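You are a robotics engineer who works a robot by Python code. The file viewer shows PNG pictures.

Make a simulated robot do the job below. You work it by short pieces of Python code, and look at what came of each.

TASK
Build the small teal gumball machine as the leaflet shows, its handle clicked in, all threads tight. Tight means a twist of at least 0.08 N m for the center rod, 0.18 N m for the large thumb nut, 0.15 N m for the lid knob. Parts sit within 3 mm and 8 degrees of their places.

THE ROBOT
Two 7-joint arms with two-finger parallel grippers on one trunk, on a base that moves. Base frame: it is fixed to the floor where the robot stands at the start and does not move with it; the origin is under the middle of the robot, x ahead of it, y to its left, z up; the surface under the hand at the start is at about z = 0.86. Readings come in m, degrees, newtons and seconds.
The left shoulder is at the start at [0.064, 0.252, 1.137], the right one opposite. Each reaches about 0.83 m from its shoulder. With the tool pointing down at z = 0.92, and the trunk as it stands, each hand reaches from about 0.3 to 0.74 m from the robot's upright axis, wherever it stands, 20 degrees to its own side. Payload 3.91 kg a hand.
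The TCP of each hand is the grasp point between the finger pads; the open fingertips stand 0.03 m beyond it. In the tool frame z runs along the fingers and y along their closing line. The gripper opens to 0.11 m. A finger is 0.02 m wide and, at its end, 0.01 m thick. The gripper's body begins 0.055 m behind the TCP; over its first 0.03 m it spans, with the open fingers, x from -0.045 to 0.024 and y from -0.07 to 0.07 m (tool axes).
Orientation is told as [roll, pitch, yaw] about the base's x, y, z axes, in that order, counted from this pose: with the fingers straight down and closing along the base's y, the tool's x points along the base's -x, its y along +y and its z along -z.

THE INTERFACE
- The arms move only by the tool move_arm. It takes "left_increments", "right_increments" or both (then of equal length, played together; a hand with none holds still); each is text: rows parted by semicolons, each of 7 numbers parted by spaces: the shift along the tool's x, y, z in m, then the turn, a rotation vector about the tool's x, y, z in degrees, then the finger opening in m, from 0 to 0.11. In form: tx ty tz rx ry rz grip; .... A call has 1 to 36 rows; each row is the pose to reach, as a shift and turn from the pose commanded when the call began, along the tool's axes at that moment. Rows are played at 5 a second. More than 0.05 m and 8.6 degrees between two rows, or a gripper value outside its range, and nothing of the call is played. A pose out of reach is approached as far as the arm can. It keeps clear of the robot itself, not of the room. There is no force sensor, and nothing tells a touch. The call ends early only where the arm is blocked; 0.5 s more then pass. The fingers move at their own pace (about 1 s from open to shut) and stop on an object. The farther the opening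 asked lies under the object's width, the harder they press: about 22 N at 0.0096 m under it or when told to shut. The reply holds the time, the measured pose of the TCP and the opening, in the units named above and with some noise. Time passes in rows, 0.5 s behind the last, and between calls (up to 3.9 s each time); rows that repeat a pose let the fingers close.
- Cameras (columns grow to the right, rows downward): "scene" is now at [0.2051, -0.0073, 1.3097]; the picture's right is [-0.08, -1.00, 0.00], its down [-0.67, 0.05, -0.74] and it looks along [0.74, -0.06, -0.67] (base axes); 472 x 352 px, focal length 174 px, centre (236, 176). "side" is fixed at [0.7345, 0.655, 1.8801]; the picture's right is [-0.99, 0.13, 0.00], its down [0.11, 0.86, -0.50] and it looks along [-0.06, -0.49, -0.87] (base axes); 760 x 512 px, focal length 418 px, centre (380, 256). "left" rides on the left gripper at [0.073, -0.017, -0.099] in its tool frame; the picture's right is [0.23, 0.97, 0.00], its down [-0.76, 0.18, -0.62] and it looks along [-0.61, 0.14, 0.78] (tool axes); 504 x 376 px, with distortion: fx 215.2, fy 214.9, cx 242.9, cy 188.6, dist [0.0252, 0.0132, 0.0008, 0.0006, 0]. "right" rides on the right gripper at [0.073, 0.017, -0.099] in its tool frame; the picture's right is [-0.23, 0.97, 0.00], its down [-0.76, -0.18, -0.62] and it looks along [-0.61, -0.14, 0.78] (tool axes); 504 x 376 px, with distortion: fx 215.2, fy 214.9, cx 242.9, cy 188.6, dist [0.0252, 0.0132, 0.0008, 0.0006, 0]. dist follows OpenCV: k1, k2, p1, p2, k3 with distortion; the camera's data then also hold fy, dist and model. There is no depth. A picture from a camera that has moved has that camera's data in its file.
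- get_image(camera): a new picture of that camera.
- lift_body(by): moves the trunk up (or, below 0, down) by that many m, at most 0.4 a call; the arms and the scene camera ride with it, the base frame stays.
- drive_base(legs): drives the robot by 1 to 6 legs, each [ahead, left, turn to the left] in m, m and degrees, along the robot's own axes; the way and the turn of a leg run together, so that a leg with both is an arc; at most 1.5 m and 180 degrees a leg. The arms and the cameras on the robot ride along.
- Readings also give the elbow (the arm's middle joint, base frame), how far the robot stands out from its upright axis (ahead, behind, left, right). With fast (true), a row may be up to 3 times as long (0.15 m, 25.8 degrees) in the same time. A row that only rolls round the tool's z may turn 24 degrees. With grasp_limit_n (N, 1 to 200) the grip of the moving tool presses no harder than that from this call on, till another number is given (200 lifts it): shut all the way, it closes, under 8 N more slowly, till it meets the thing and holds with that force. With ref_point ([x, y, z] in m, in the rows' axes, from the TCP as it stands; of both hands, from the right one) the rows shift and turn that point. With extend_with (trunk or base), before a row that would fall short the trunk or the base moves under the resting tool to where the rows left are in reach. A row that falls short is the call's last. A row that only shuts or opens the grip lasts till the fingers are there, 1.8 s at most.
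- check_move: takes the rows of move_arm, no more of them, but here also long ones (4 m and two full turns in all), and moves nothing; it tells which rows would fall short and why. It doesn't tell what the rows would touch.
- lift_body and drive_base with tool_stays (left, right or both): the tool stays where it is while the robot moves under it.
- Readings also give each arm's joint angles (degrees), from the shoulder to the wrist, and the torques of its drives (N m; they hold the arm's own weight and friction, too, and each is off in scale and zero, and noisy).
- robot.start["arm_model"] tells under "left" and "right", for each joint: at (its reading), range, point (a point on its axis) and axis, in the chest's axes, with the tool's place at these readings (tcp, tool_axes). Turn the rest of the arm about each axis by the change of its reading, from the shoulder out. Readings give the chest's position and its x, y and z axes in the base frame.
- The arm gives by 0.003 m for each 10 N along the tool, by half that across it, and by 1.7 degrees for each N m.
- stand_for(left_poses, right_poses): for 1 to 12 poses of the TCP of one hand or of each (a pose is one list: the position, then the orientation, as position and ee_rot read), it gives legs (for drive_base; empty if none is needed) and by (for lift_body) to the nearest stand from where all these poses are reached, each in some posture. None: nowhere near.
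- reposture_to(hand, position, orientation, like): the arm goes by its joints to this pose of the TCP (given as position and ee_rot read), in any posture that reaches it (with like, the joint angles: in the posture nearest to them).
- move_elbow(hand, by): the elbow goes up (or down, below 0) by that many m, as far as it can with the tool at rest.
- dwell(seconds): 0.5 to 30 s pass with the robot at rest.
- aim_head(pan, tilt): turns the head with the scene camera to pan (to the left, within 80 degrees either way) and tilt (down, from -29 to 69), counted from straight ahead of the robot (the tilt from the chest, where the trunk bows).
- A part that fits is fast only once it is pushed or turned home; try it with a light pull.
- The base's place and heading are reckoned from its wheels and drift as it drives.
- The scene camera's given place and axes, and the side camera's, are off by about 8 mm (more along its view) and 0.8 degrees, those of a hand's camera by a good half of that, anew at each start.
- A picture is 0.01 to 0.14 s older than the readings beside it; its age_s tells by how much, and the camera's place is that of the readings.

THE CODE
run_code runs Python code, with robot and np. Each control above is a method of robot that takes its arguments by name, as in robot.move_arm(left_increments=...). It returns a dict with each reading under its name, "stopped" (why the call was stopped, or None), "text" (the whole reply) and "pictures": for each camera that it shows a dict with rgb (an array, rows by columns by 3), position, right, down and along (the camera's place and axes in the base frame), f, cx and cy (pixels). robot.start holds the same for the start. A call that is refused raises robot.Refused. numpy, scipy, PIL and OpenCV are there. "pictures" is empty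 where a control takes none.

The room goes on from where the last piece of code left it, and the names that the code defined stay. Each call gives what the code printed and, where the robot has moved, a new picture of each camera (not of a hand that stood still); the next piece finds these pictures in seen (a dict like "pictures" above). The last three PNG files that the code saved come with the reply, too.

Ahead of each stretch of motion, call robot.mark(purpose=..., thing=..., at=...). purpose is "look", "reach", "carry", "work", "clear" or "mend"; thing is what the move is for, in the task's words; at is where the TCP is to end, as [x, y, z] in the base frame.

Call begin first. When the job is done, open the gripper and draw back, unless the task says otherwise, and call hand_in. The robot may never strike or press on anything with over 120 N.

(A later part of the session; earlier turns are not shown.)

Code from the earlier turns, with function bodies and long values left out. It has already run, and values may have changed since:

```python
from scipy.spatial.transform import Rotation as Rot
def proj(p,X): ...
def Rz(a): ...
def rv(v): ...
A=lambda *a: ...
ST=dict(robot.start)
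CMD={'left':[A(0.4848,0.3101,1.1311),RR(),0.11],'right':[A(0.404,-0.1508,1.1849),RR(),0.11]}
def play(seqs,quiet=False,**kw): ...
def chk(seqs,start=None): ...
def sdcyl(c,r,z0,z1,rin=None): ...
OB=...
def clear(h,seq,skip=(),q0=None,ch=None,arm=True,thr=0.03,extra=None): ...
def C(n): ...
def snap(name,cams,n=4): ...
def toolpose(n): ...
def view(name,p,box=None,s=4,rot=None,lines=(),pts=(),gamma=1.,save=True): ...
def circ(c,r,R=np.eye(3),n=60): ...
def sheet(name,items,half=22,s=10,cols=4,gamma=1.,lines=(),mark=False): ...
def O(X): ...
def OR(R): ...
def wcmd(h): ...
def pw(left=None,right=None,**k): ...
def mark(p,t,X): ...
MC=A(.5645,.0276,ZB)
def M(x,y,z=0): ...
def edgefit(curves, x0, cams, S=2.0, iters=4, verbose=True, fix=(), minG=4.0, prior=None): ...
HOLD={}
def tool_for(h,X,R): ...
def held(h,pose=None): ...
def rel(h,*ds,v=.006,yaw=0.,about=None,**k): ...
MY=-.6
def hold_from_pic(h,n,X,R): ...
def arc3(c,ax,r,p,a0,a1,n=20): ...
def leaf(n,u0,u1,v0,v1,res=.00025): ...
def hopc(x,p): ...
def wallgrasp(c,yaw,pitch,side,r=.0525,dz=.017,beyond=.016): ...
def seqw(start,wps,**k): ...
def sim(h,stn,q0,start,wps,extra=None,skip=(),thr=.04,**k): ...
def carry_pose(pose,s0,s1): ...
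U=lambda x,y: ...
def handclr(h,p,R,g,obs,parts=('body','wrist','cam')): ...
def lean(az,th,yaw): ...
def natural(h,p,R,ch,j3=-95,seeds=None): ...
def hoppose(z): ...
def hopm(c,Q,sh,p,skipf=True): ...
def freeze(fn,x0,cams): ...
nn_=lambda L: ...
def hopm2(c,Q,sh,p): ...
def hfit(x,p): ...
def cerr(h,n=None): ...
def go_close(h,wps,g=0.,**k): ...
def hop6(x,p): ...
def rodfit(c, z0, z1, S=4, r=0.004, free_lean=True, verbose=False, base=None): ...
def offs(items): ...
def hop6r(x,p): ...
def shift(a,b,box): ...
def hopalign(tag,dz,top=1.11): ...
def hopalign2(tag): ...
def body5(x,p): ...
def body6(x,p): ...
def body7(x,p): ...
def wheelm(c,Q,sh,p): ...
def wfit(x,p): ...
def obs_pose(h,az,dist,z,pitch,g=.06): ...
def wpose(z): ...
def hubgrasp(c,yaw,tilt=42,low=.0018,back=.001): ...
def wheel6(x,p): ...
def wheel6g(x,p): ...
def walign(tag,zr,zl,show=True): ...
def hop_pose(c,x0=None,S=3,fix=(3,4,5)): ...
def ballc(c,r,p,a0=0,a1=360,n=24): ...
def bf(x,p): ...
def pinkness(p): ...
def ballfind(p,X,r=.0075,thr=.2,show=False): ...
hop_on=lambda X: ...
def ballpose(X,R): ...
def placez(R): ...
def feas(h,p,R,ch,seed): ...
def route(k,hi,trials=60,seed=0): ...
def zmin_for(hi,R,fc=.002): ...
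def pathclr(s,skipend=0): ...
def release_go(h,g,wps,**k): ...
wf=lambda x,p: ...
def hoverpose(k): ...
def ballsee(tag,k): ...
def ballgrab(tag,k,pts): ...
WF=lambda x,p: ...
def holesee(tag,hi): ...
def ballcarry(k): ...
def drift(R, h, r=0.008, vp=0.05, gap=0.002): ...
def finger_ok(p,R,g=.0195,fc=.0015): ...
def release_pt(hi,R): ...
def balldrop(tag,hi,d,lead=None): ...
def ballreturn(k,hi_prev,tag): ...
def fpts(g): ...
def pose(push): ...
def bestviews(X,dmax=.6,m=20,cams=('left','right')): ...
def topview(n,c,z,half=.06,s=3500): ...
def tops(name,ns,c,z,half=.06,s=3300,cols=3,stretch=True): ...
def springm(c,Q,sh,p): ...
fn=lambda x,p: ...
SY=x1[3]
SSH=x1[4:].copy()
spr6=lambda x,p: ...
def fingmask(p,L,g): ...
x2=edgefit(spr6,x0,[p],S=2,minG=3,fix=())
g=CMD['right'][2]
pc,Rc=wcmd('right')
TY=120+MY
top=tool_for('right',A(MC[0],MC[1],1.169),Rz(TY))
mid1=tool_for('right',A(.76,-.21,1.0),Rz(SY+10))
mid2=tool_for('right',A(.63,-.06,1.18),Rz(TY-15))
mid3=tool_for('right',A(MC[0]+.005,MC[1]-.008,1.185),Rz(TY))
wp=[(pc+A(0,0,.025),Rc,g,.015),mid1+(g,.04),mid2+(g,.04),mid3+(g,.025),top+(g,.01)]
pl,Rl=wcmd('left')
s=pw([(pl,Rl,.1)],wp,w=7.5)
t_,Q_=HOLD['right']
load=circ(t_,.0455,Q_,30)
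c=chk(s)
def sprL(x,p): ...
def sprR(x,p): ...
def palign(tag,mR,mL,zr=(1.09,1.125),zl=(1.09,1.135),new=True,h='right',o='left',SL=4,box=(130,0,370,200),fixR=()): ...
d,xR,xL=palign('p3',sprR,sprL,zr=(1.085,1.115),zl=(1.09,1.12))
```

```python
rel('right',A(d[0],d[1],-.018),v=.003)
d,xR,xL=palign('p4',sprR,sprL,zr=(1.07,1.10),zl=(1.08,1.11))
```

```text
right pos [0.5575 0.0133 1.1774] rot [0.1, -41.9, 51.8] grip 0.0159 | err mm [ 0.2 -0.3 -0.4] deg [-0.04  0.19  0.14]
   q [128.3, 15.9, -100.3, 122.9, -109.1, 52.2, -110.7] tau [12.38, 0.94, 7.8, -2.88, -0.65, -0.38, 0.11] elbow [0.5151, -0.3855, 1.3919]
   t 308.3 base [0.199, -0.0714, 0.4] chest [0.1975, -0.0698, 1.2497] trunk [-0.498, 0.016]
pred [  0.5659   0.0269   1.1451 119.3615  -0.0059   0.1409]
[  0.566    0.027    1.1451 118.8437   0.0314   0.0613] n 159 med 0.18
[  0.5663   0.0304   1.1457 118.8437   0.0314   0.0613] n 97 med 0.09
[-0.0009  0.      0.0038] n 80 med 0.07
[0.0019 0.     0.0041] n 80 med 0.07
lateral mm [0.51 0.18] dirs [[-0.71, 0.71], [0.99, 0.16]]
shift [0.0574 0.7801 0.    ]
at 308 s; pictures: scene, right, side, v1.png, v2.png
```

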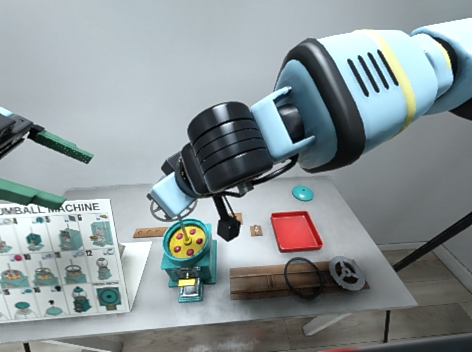

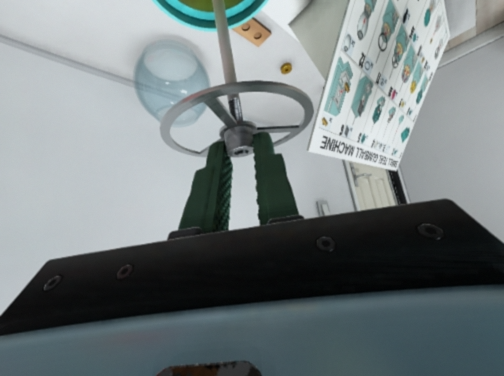

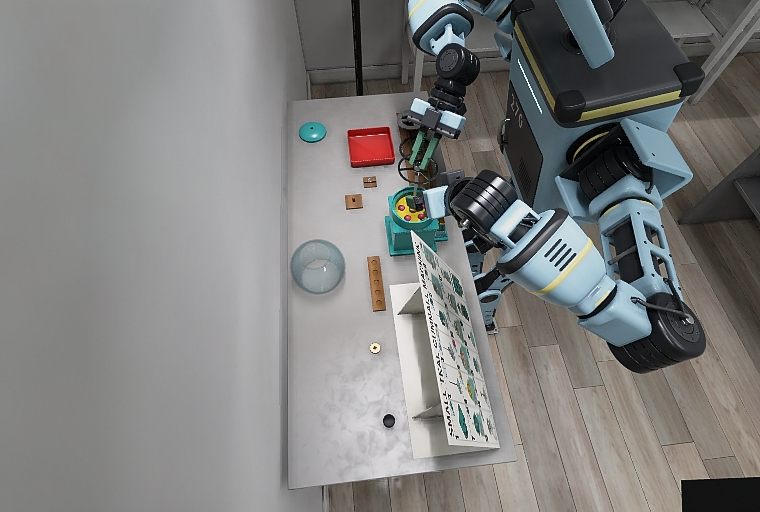

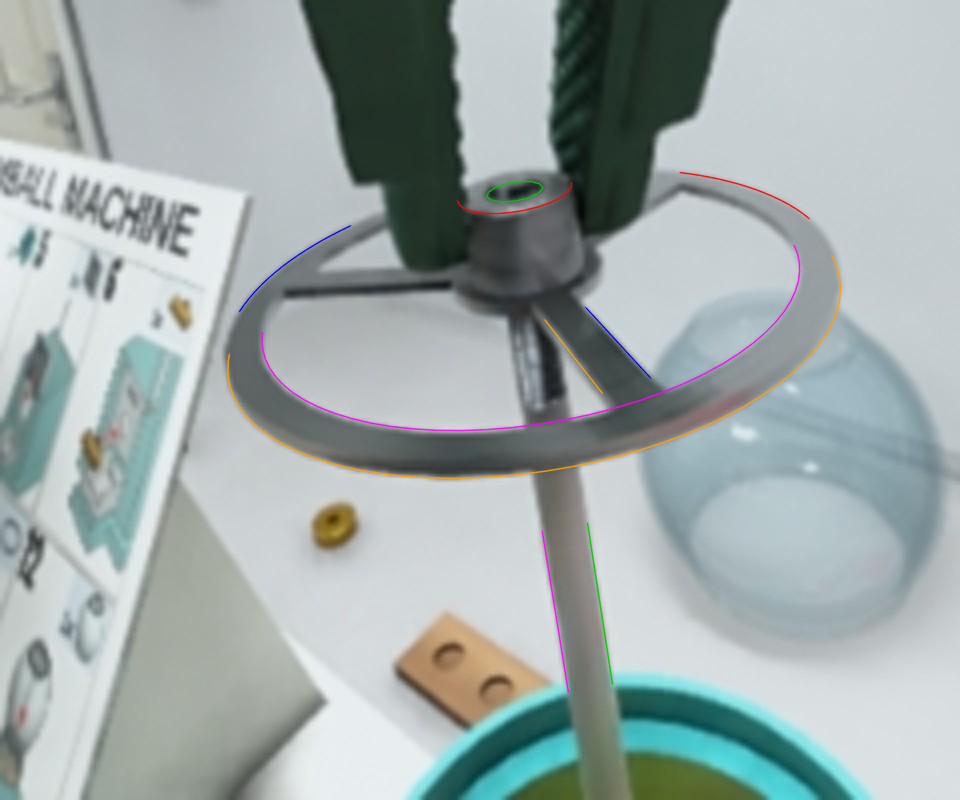

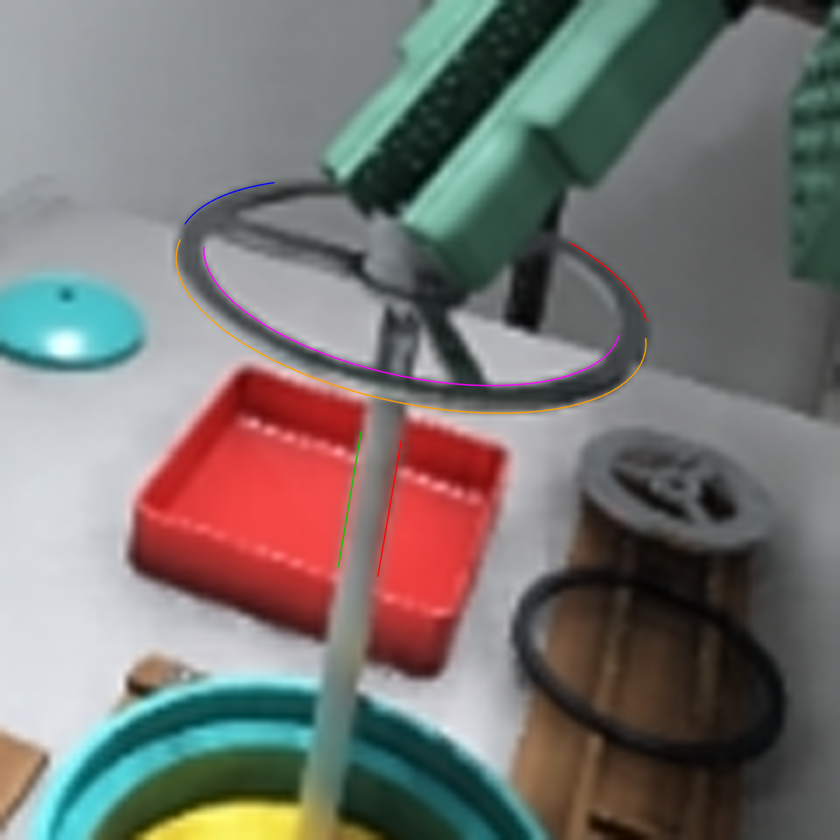

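```python
pc,Rc=wcmd('right'); dz=1.0035-1.1452
s=pw(None,[(pc+A(0,.0004,-.03),Rc,None,.008),(pc+A(-.0003,.0006,dz+.012),Rc,None,.013),(pc+A(-.0004,.0006,dz),Rc,None,.005)]); c=chk(s); assert 'every row' in c,c
clear('right',[(a,b,.017) for a,b,c in s['right']],skip=('table','spring'),thr=.03); play(s)
snap('p5',['left','right'],n=6); p=C('p5_right'); X,R=held('right',toolpose('p5_right')); x0=np.r_[X,TY,0,0]; print(x0)
xh_=hop_pose(p,S=3); print('ring rel hopper',(X-xh_[:3])*1e3)
view('v1',p,(130,10,370,200),s=5,rot=True,lines=spr6(x0,p)[:3])
p=C('p5_left'); u_=proj(p,M(0,0,.11)); view('v2',p,(u_[0]-70,0,u_[0]+70,u_[1]+60),s=7,rot=True)
```

```text
right 16 rows; near: {'finger-rod': (3, 0), 'finger-wheel': (11, 15), 'body-rod': (13, 9), 'finger-hopper': (29, 15)} q [ 111.   12. -112.  123. -138.   53.  -99.]
right pos [0.5563 0.0156 1.0354] rot [0.1, -41.9, 51.5] grip 0.0159 | err mm [-0.6  1.4 -0.7] deg [-0.04  0.19 -0.16]
   q [111.4, 11.9, -111.7, 123.0, -137.6, 52.8, -98.3] tau [13.89, 0.03, 8.13, 0.2, -0.67, -0.24, 0.05] elbow [0.5484, -0.3621, 1.2937]
   t 311.7 base [0.199, -0.0714, 0.4] chest [0.1981, -0.0699, 1.2491] trunk [-0.498, 0.016]
[  0.5642   0.0298   1.0042 119.4      0.       0.    ]
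[ 0.5642  0.0273  0.9774 -0.6     0.      0.    ] n 79 med 0.46
ring rel hopper [-0.0273  2.5469 26.7457]
at 312 s; pictures: scene, right, side, v1.png, v2.png
```

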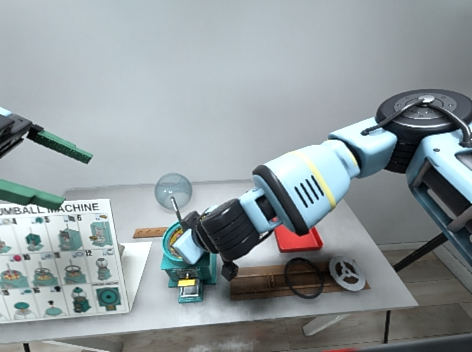

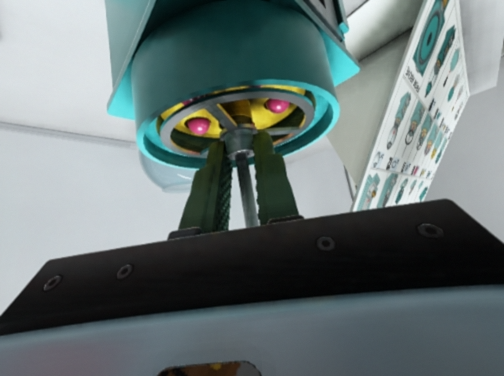

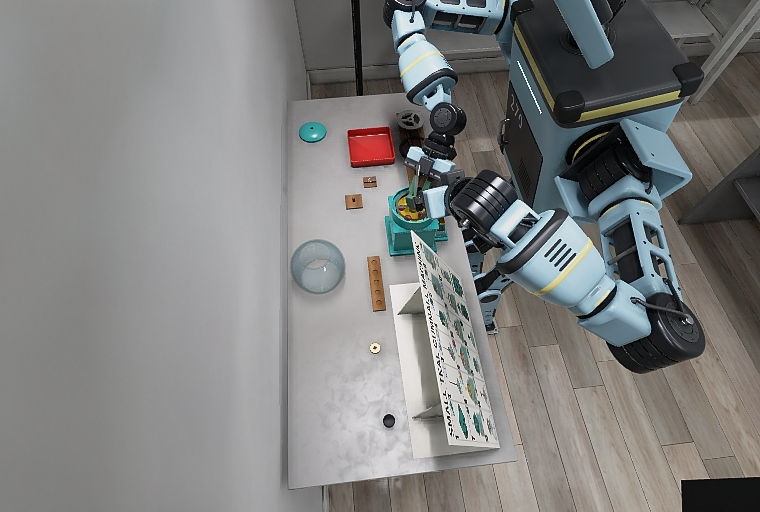

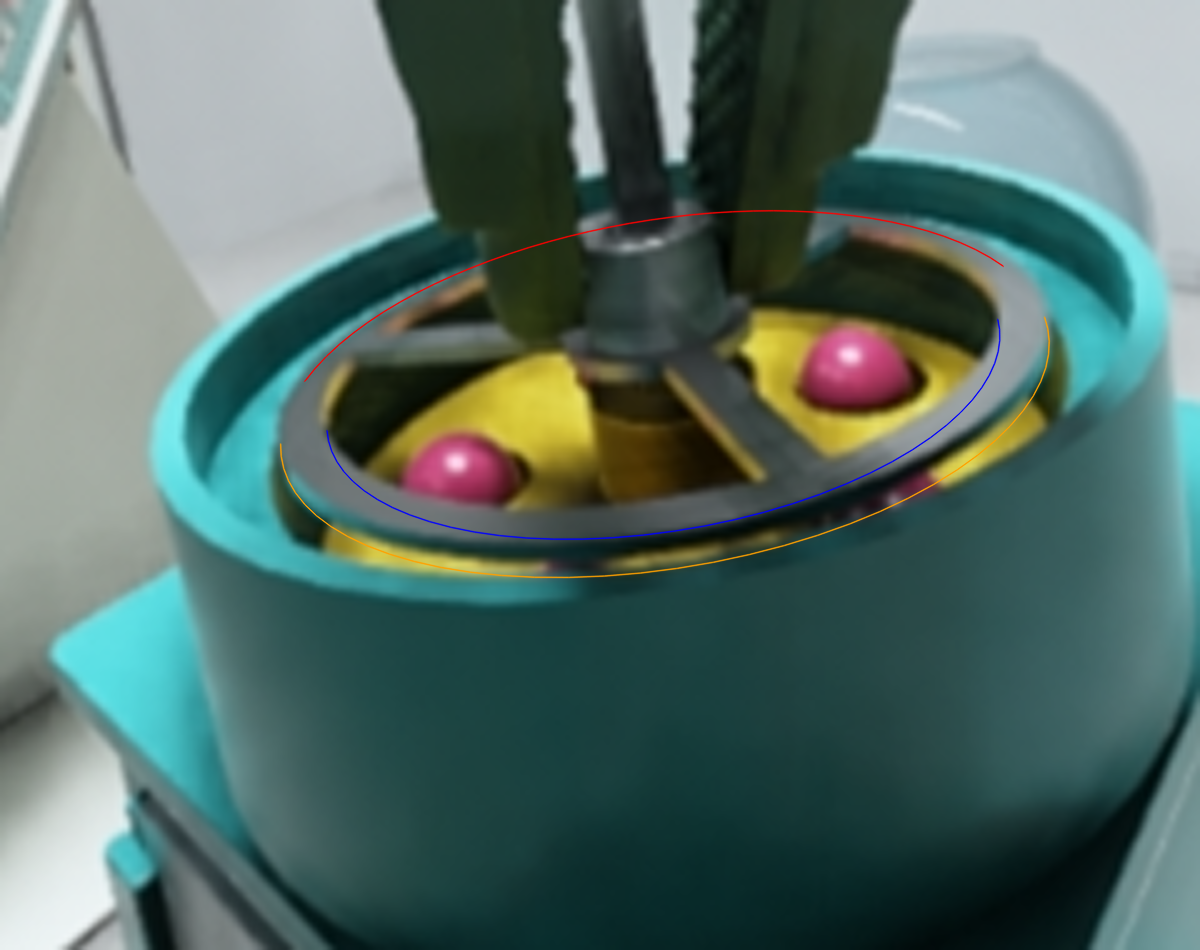

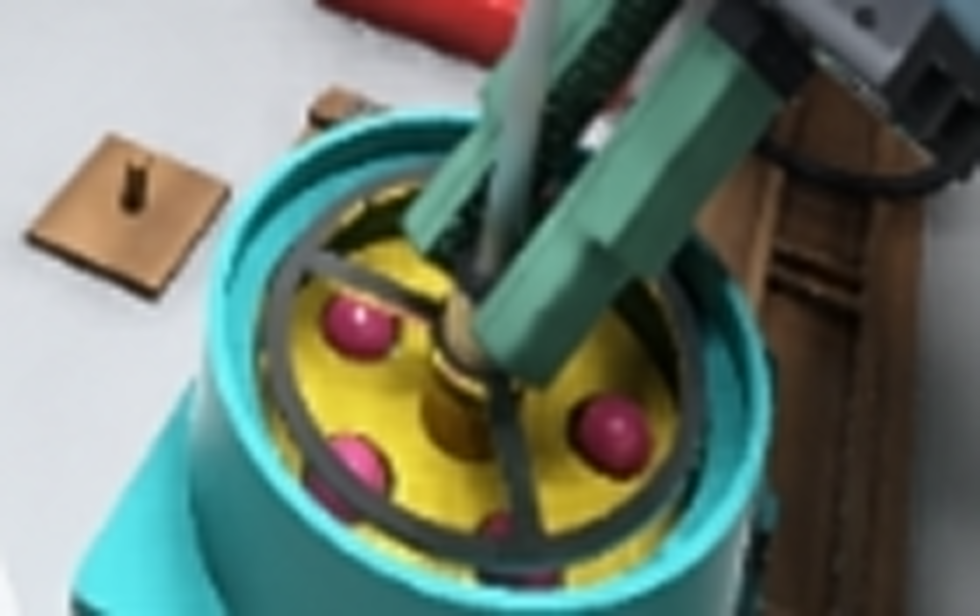

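```python
p=C('p5_right'); x0=np.r_[X,TY,-3*np.sin(np.radians(52)),3*np.cos(np.radians(52))]
xr=edgefit(spr6,x0,[p],S=2.5,minG=3); xr=edgefit(spr6,xr,[p],S=1.2,minG=3)
print('in hand shift mm',(xr[:3]-X)*1e3)
xl=hop_pose(C('p5_left'),S=3); xl0=hop_pose(C('p4_left'),S=3)
view('v1',p,(130,10,370,200),s=5,rot=True,lines=spr6(xr,p))
```

```text
[  0.5654   0.0305   1.0035 119.4535  -3.2967   2.3951] n 151 med 0.27
[  0.5657   0.0307   1.0033 119.3982  -3.34     2.2791] n 155 med 0.29
in hand shift mm [ 1.4965  0.8322 -0.8678]
[ 0.5666  0.03    0.9764 -0.6     0.      0.    ] n 88 med 0.11
[ 0.5666  0.03    0.9764 -0.6     0.      0.    ] n 117 med 0.07
at 312 s; pictures: v1.png
```

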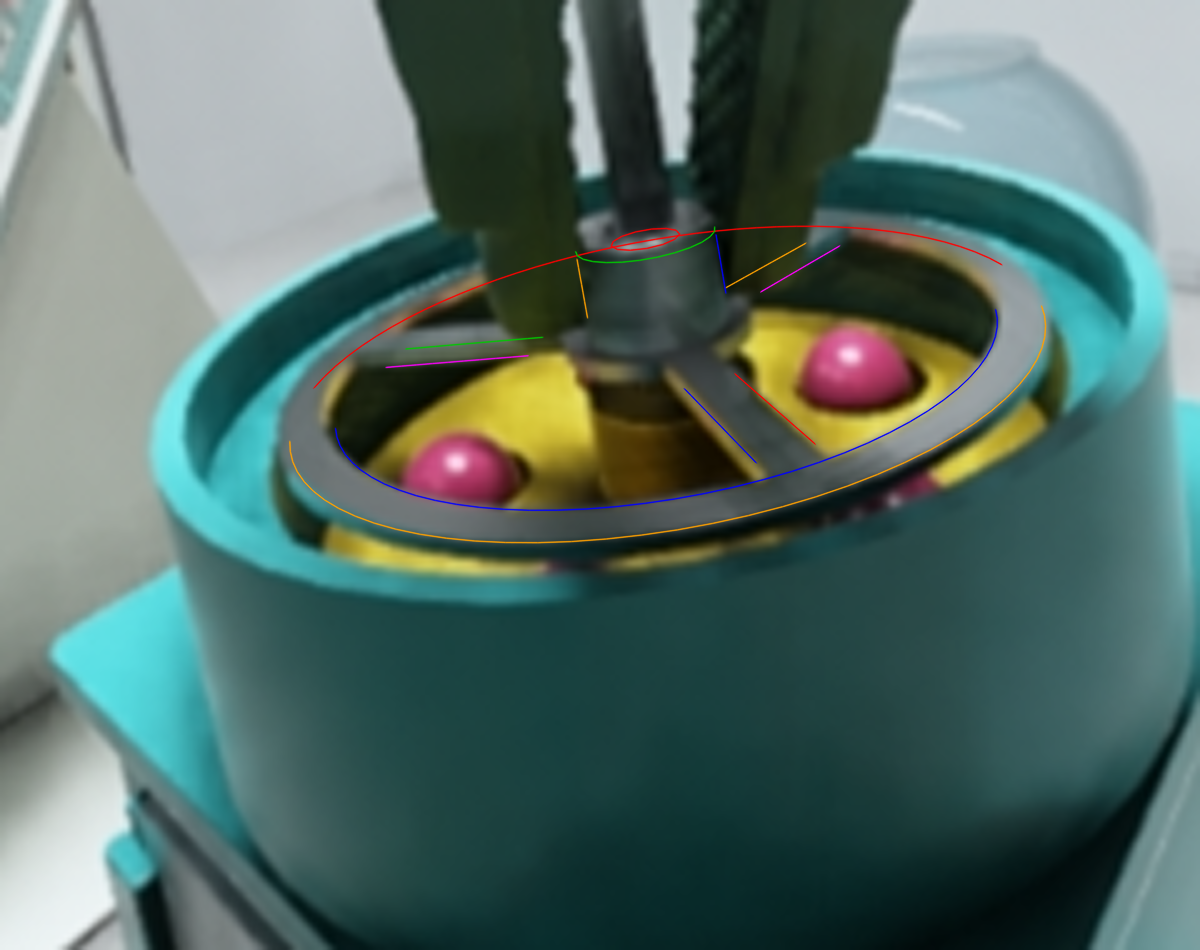

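```python
pc,Rc=wcmd('right'); u=Rz(52)[:,0]
go_close('right',[(pc-u*.0008+A(0,0,-.0035),Rc,None,.003)],g=.03)
snap('p6',['left','right'],n=6); p=C('p6_right')
view('v1',p,(130,10,370,200),s=5,rot=True)
p=C('p6_left'); u_=proj(p,M(0,0,.11)); view('v2',p,(u_[0]-70,0,u_[0]+70,u_[1]+60),s=7,rot=True)
```

```text
right pos [0.5564 0.014  1.0327] rot [0.0, -41.9, 51.8] grip 0.0301 | err mm [0.  0.4 0.1] deg [-0.09  0.13  0.08]
   q [110.8, 11.8, -112.0, 123.0, -138.5, 53.0, -98.1] tau [13.68, 0.4, 8.04, 0.36, -0.63, -0.13, 0.1] elbow [0.5468, -0.3602, 1.2883]
   t 313.2 base [0.199, -0.0715, 0.4] chest [0.198, -0.0699, 1.2491] trunk [-0.498, 0.016]
at 313 s; pictures: scene, right, side, v1.png, v2.png
```

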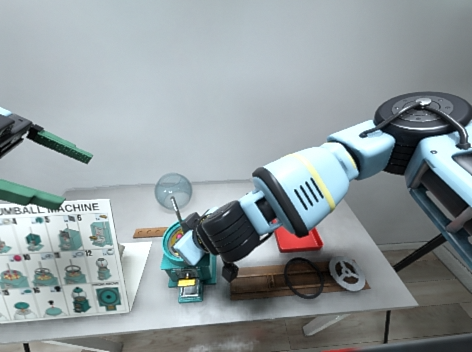

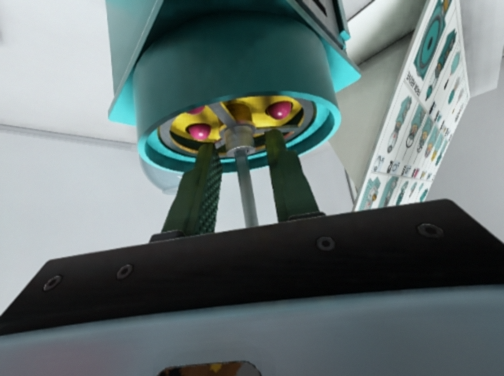

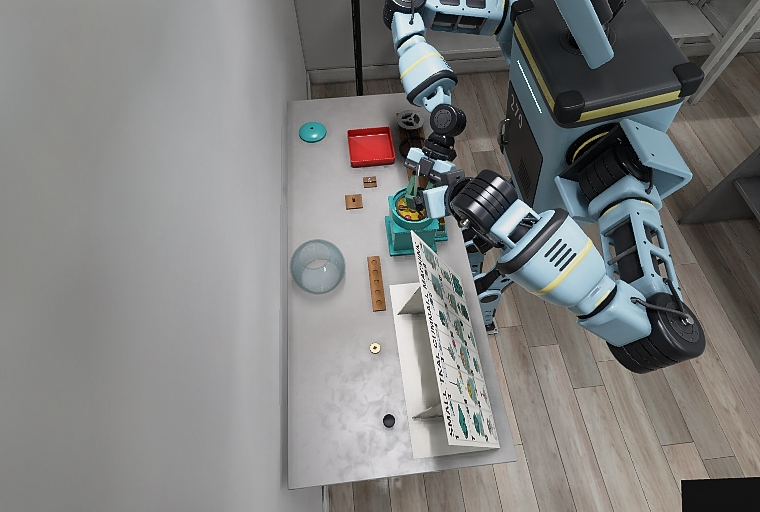

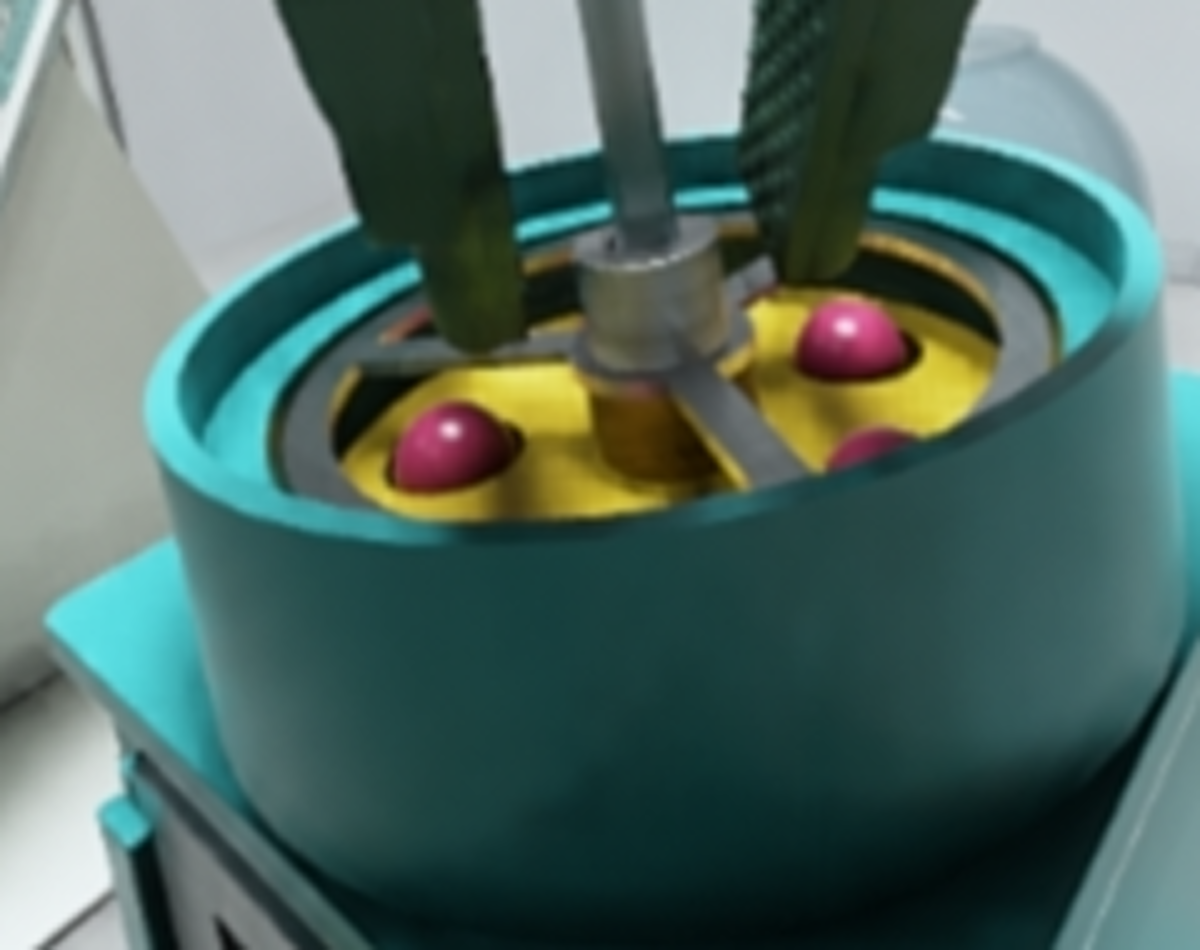

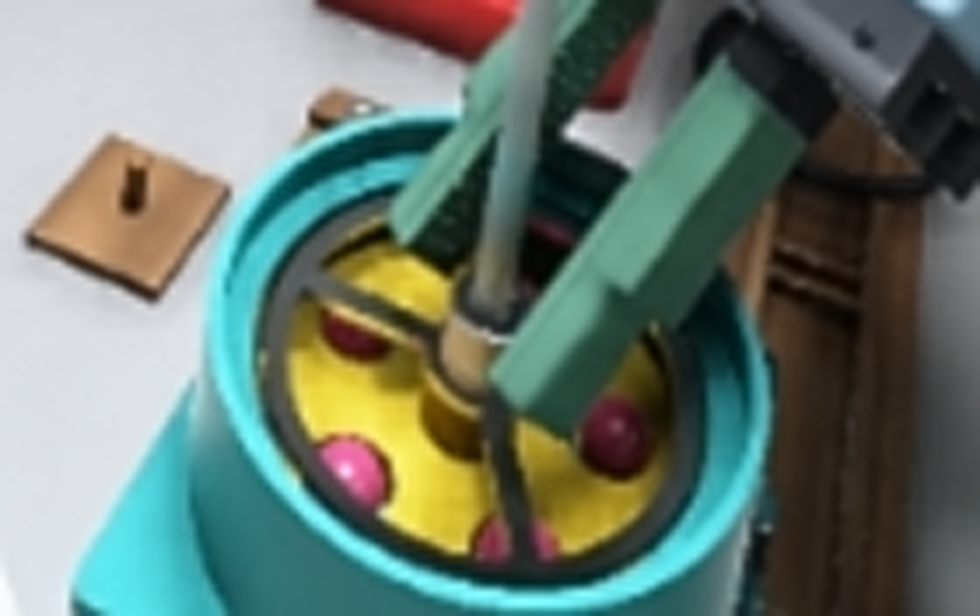

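```python
p=C('p6_right'); x0=np.r_[MC[0],MC[1],.9995,TY,0,0]; xr=edgefit(lambda x,p:spr6(x,p)[3:],x0,[p],S=2,minG=3); xh_=hop_pose(p,S=3); print('spring rel hopper',(xr[:3]-xh_[:3])*1e3)
OB['spring']=sdcyl(MC[:2],.0455,.997,.9995)
GC=A(.492,-.288,.872)
its=bestviews(GC,dmax=.45); print(its[:20])
sheet('v1',[(t[1],GC) for t in its[:9]],half=60,s=3,cols=3)
```

```text
[  0.5637   0.0258   1.0008 119.076    0.2469  -0.6424] n 62 med 0.14
[ 0.5659  0.0284  0.9767 -0.6     0.      0.    ] n 133 med 0.21
spring rel hopper [-2.2336 -2.5665 24.1271]
[(0.179, 'h2_left', [98.0, 138.0], 57), (0.208, 'h1_left', [123.0, 121.0], 63), (0.228, 'f1_right', [20.0, 194.0], 37), (0.233, 'd0_right', [223.0, 86.0], 81), (0.246, 'e0_right', [310.0, 124.0], 69), (0.25, 'f0_right', [54.0, 166.0], 42), (0.337, 'd1_right', [82.0, 179.0], 43), (0.339, 'm0_right', [46.0, 75.0], 47), (0.345, 'b0_right', [326.0, 212.0], 26), (0.382, 'h1_right', [137.0, 111.0], 62), (0.449, 'k12_right', [89.0, 197.0], 35)]
at 313 s; pictures: v1.png
```

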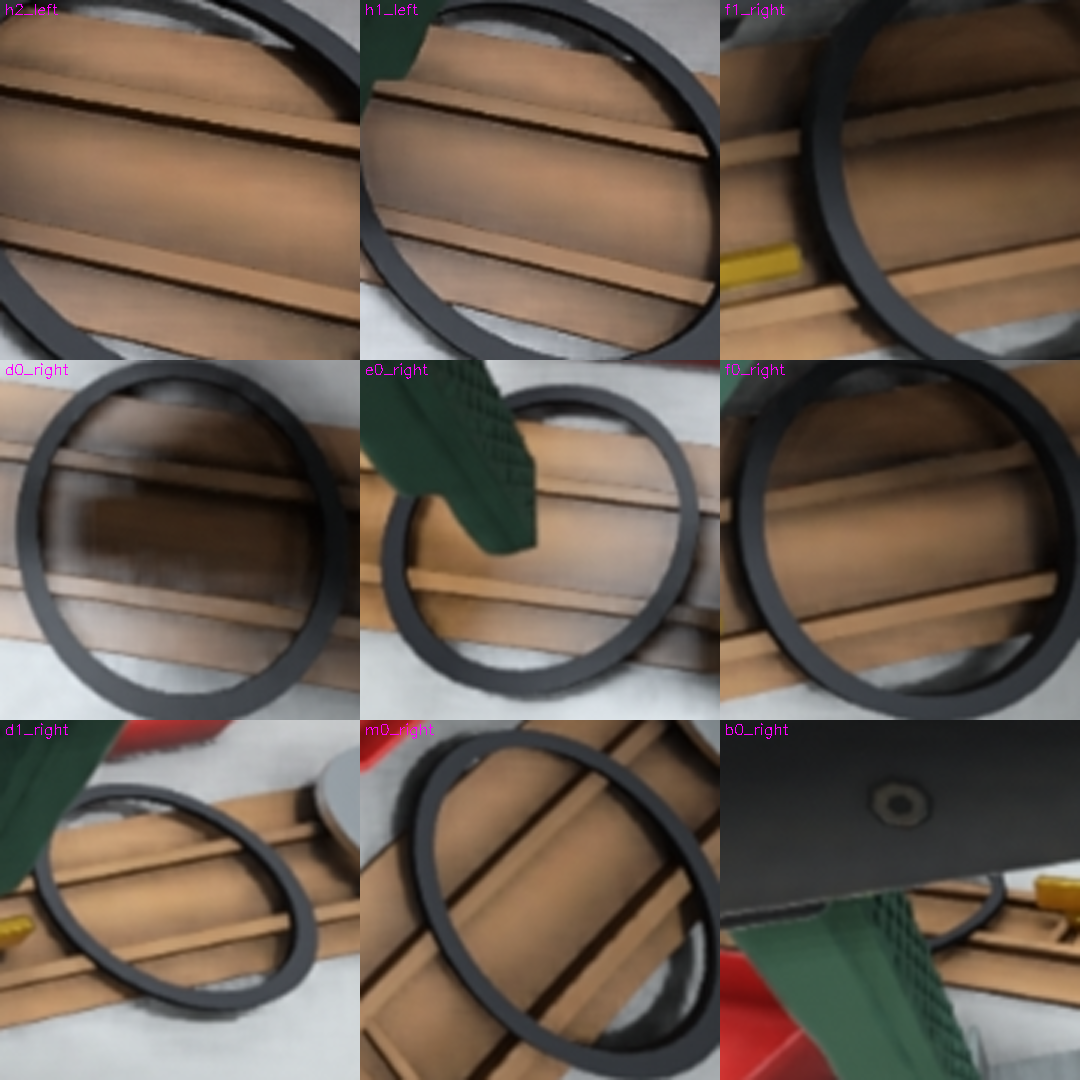

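```python
def gaskm(c,Q,sh,p):
    Ro,Ri,t=sh; ax=Q[:,2]; ar=lambda cc_,r,a0,a1,n=24:arc3(cc_,ax,r,p,a0,a1,n)
    e=p['position']-c; dd=np.linalg.norm(e-ax*(e@ax))
    if dd<Ri: return [ar(c,Ro,0,180,40),ar(c,Ro,180,360,40),ar(c-ax*t,Ri,0,180,40),ar(c-ax*t,Ri,180,360,40)]
    a=np.degrees(np.arccos(min(Ro/dd,1))); b=np.degrees(np.arccos(min(Ri/dd,1)))
    return [ar(c,Ro,a+5,355-a,50),ar(c-ax*t,Ro,-a+3,a-3,30),ar(c,Ri,-b+3,b-3,30),ar(c-ax*t,Ri,b+8,352-b,50)]
ns=['h2_left','h1_left','d0_right','e0_right','f0_right','d1_right','m0_right']
cams=[C(n) for n in ns]
fn=lambda x,p:gaskm(x[:3],np.eye(3),x[3:],p)
xg=edgefit(fn,np.r_[.492,-.288,.873,.053,.046,.003],cams,S=3.5); xg=edgefit(fn,xg,cams,S=2)
for n,p in zip(ns,cams):
    print(n,end=' '); edgefit(fn,xg,[p],S=2,fix=(2,))
ims=[]
for n in('h2_left','d1_right'):
    p=C(n); u=proj(p,xg[:3]); ims.append(view('v1' if n[0]=='h' else 'v2',p,(u[0]-100,u[1]-90,u[0]+100,u[1]+90) if n[0]=='h' else (u[0]-60,u[1]-50,u[0]+60,u[1]+50),s=6 if n[0]=='h' else 9,rot=True,lines=fn(xg,p),gamma=.6))
```

```text
[ 0.4933 -0.2897  0.8734  0.0514  0.0493  0.0068] n 524 med 0.52
[ 0.4933 -0.2898  0.8735  0.0513  0.0494  0.007 ] n 523 med 0.5
h2_left [ 0.4942 -0.2905  0.8735  0.0516  0.0512  0.0084] n 70 med 0.49
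h1_left [ 0.4934 -0.2906  0.8735  0.0514  0.0502  0.0108] n 78 med 0.63
d0_right [ 0.4937 -0.2892  0.8735  0.0502  0.0501  0.0134] n 85 med 0.43
e0_right [ 0.4942 -0.2895  0.8735  0.0507  0.0522  0.0202] n 99 med 0.43
f0_right [ 0.4952 -0.2881  0.8735  0.0538  0.0471  0.004 ] n 126 med 0.13
d1_right [ 0.4926 -0.2878  0.8735  0.0525  0.0485  0.0029] n 87 med 0.41
m0_right [ 0.4972 -0.2863  0.8735  0.0537  0.0468  0.0002] n 127 med 0.07
at 313 s; pictures: v1.png, v2.png
```

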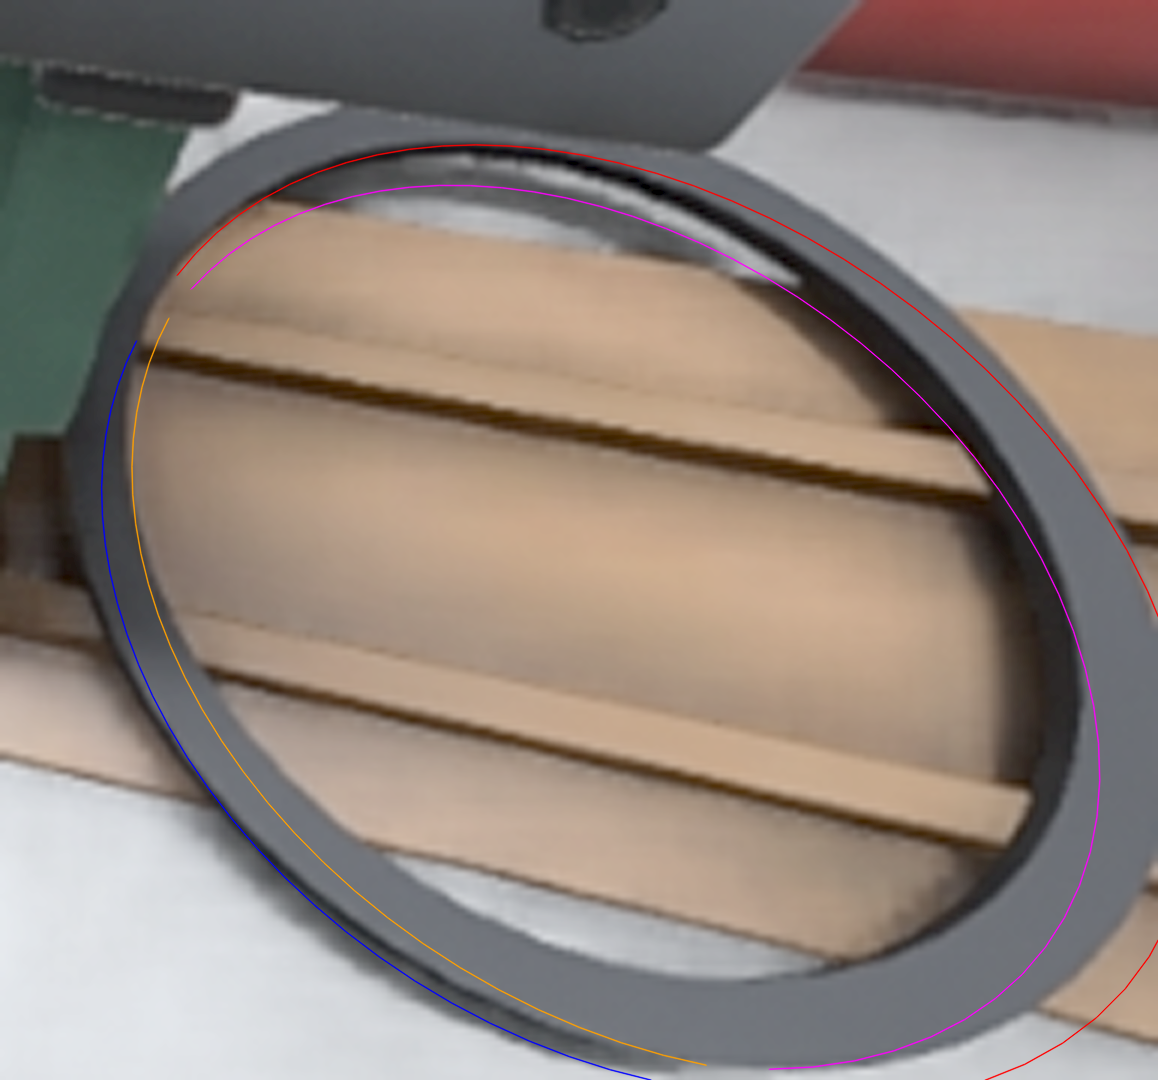

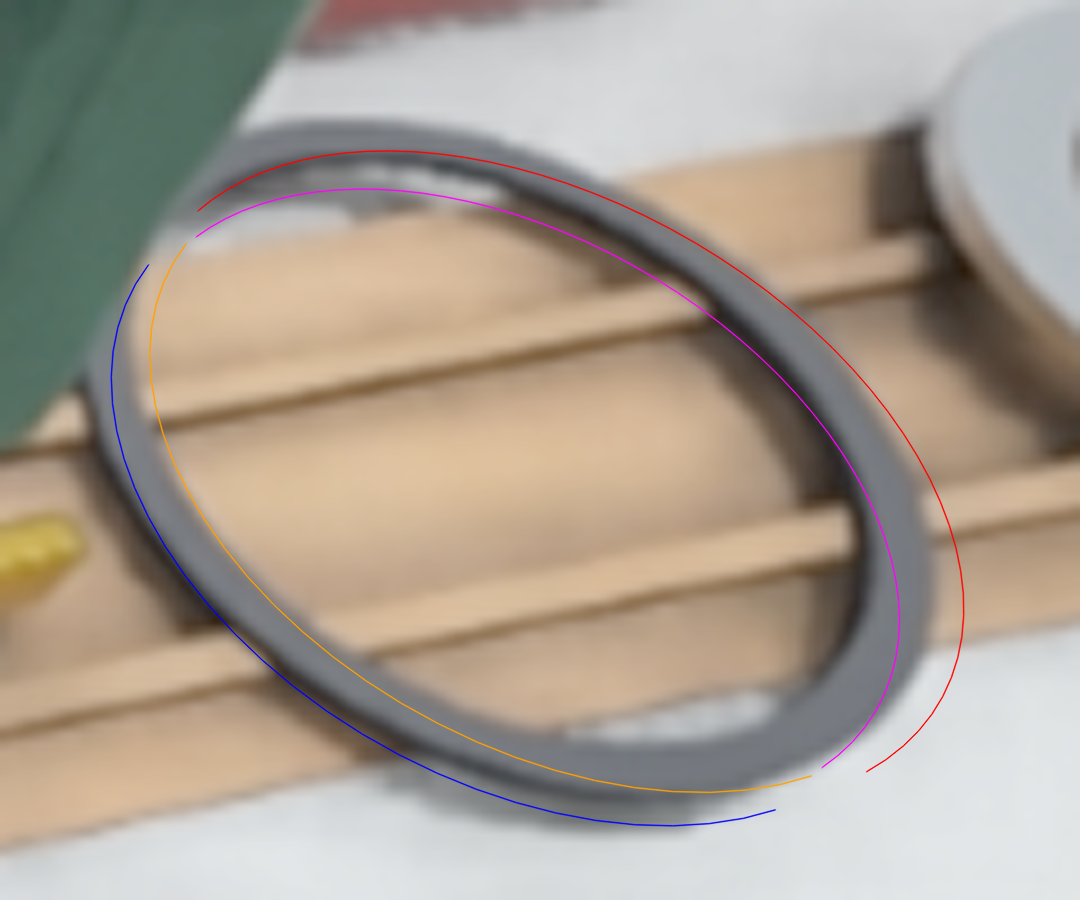

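```python
x0=np.r_[.4975,-.2845,.8735,.0535,.0465,.002]
for n,p in zip(ns,cams):
    print(n,end=' '); x=edgefit(fn,x0,[p],S=3,fix=(2,3,4,5),verbose=False); edgefit(fn,x,[p],S=1.5,fix=(2,))
xg=edgefit(fn,x0,cams,S=3,fix=(3,4,5)); xg=edgefit(fn,xg,cams,S=2)
for n in('h2_left','d1_right'):
    p=C(n); u=proj(p,xg[:3]); view('v1' if n[0]=='h' else 'v2',p,(u[0]-100,u[1]-90,u[0]+100,u[1]+90) if n[0]=='h' else (u[0]-60,u[1]-50,u[0]+60,u[1]+50),s=5 if n[0]=='h' else 8,rot=True,lines=fn(xg,p),gamma=.6)
```

```text
h2_left [ 0.4978 -0.2868  0.8735  0.0539  0.0471  0.004 ] n 125 med 0.16
h1_left [ 0.4976 -0.2869  0.8735  0.0538  0.0468  0.0038] n 119 med 0.09
d0_right [ 0.4987 -0.2883  0.8735  0.0537  0.0468 -0.0005] n 152 med 0.08
e0_right [ 0.4982 -0.2887  0.8735  0.0537  0.0469  0.0002] n 129 med 0.08
f0_right [ 0.4952 -0.288   0.8735  0.0539  0.0471  0.004 ] n 129 med 0.16
d1_right [ 0.4983 -0.2871  0.8735  0.0536  0.0471  0.0038] n 115 med 0.07
m0_right [ 0.4972 -0.2863  0.8735  0.0537  0.0468  0.0002] n 127 med 0.07
[ 0.4973 -0.2866  0.8743  0.0535  0.0465  0.002 ] n 621 med 0.47
[ 0.4975 -0.2866  0.8738  0.0539  0.0468  0.    ] n 722 med 0.26
at 313 s; pictures: v1.png, v2.png
```

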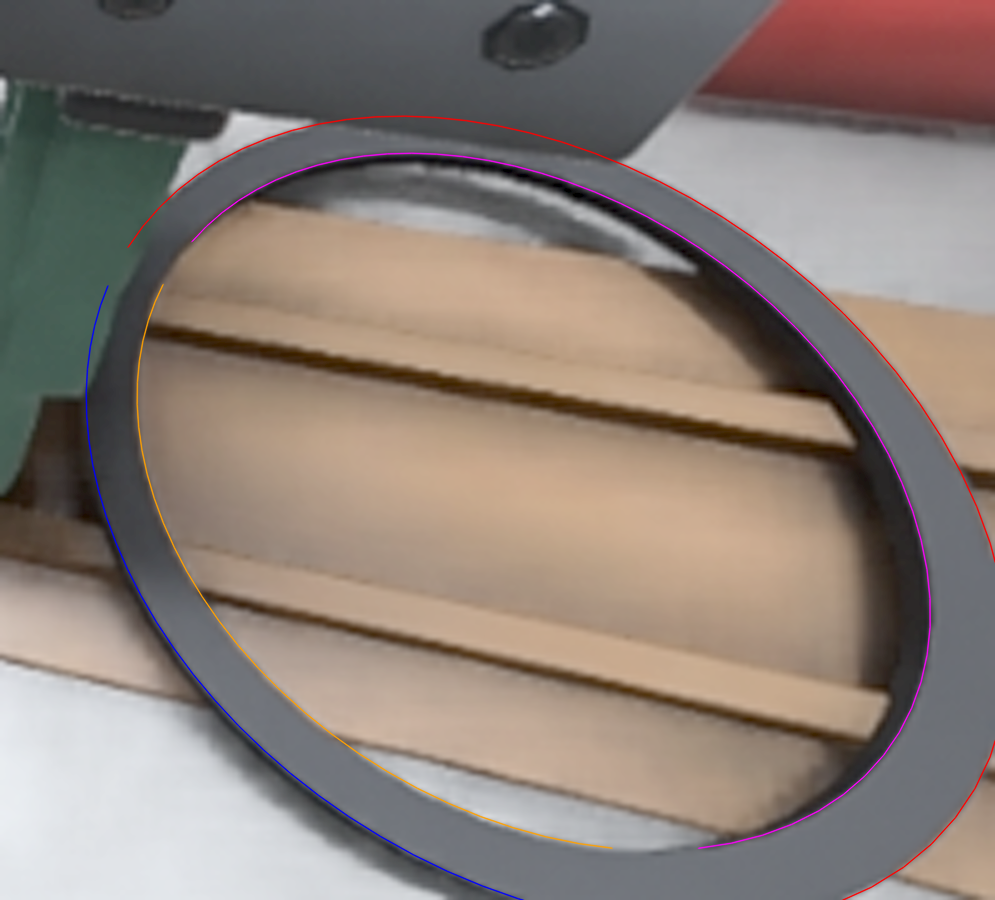

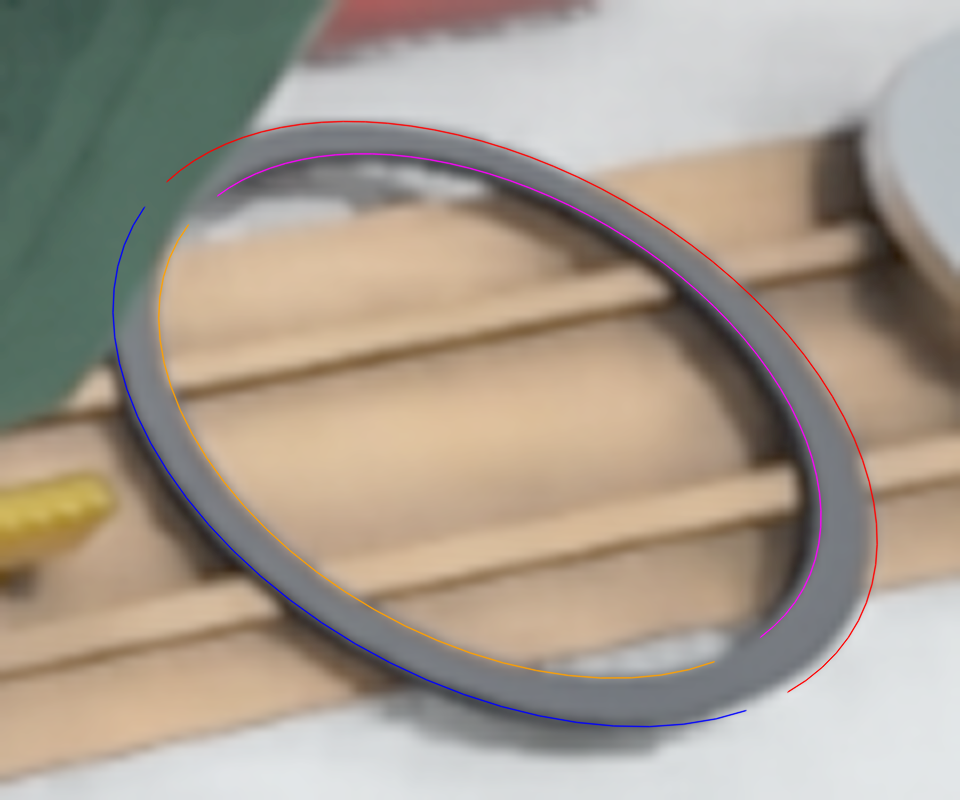

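```python
GC=A(.4975,-.2870,.8737); GSH=A(.0538,.047,.004)
print({k:None for k in OB}); 
try: print(OB['board'](np.array([[.4975,-.287,.88],[.496,-.413,.9],[.45,-.413,.9]])))
except Exception as e: print(e)
OB['topring']=sdcyl(A(.496,-.413),.046,.865,.883)
q0=np.array(ST['right_joint angles'])
for yaw in(0,15,30,45,60,75,90,105):
    p_,R_=hubgrasp(GC,yaw,low=-.0025,back=0); print(yaw,end=' '); q=clear('right',[(O(p_+A(0,0,.1)),OR(R_),.11),(O(p_+A(0,0,.05)),OR(R_),.11),(O(p_),OR(R_),.11)],q0=q0,skip=('table','board'),thr=.03)
    s={'right':[(O(p_),OR(R_),.11)]}; print('    ',chk(s)[:160])
```

```text
{'table': None, 'wall': None, 'leaflet': None, 'leafstand': None, 'globe': None, 'hopper': None, 'tray': None, 'board': None, 'rod': None, 'base': None, 'chute': None, 'cup': None, 'mbody': None, 'guide': None, 'nut': None, 'knob': None, 'handle': None, 'peg': None, 'washer': None, 'spring': None, 'lid': None, 'wheel': None, 'strip': None}
[-0.008  0.012  0.012]
0 right 3 rows; near: {'ik-err': (-39, 2), 'finger-topring': (15, 2)} q [ 101.   29. -144.  141. -161.   89.  -45.]
     right hand would fall short: row 1 (row 1: joint 3, 4, 5 at its end (1 is at the shoulder); short by 0.136 m and 20.0 degrees; the last pose is in reach with th
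15 right 3 rows; near: {'ik-err': (-27, 2), 'finger-topring': (12, 2)} q [ -17.   29.   -7.  141. -161.   64. -169.]
     right hand would fall short: row 1 (row 1: joint 4, 5 at its end (1 is at the shoulder); short by 0.165 m and 18.0 degrees; the last pose is in reach with the t
30 right 3 rows; near: {'ik-err': (-10, 2), 'finger-topring': (16, 2), 'finger-tray': (27, 2)} q [ -10.   56.  -22.  141. -161.   51. -153.]
     right hand would fall short: row 1 (row 1: joint 4, 5 at its end (1 is at the shoulder); short by 0.124 m and 8.0 degrees; another posture of the arm reaches th
45 right 3 rows; near: {'ik-err': (-21, 1), 'finger-tray': (16, 2), 'finger-topring': (27, 2)} q [  35.   78.  -71.  139. -161.   34. -141.]
     every row is in reach
60 right 3 rows; near: {'ik-err': (-27, 0), 'finger-tray': (9, 2)} q [ 100.   76. -137.  134. -152.   18. -149.]
     every row is in reach
75 right 3 rows; near: {'ik-err': (-19, 2), 'finger-tray': (6, 2), 'cam-topring': (16, 2)} q [ 106.   70. -144.  131. -139.   12. -169.]
     right hand would fall short: row 1 (row 1: joint 3, 7 at its end (1 is at the shoulder); short by 0.026 m and 2.0 degrees; another posture of the arm reaches th
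90 right 3 rows; near: {'ik-err': (-53, 2), 'finger-tray': (2, 2), 'cam-topring': (15, 2)} q [ 104.   66. -144.  129. -147.    9. -169.]
     right hand would fall short: row 1 (row 1: joint 3, 7 at its end (1 is at the shoulder); short by 0.081 m and 9.0 degrees; another posture of the arm reaches th
105 right 3 rows; near: {'ik-err': (-85, 2), 'finger-tray': (1, 2), 'cam-topring': (15, 2)} q [ 101.   62. -144.  122. -161.   -3. -167.]
     right hand would fall short: row 1 (row 1: joint 3, 7 at its end (1 is at the shoulder); short by 0.122 m and 19.0 degrees; another posture of the arm reaches t
at 313 s; pictures: scene, side
```

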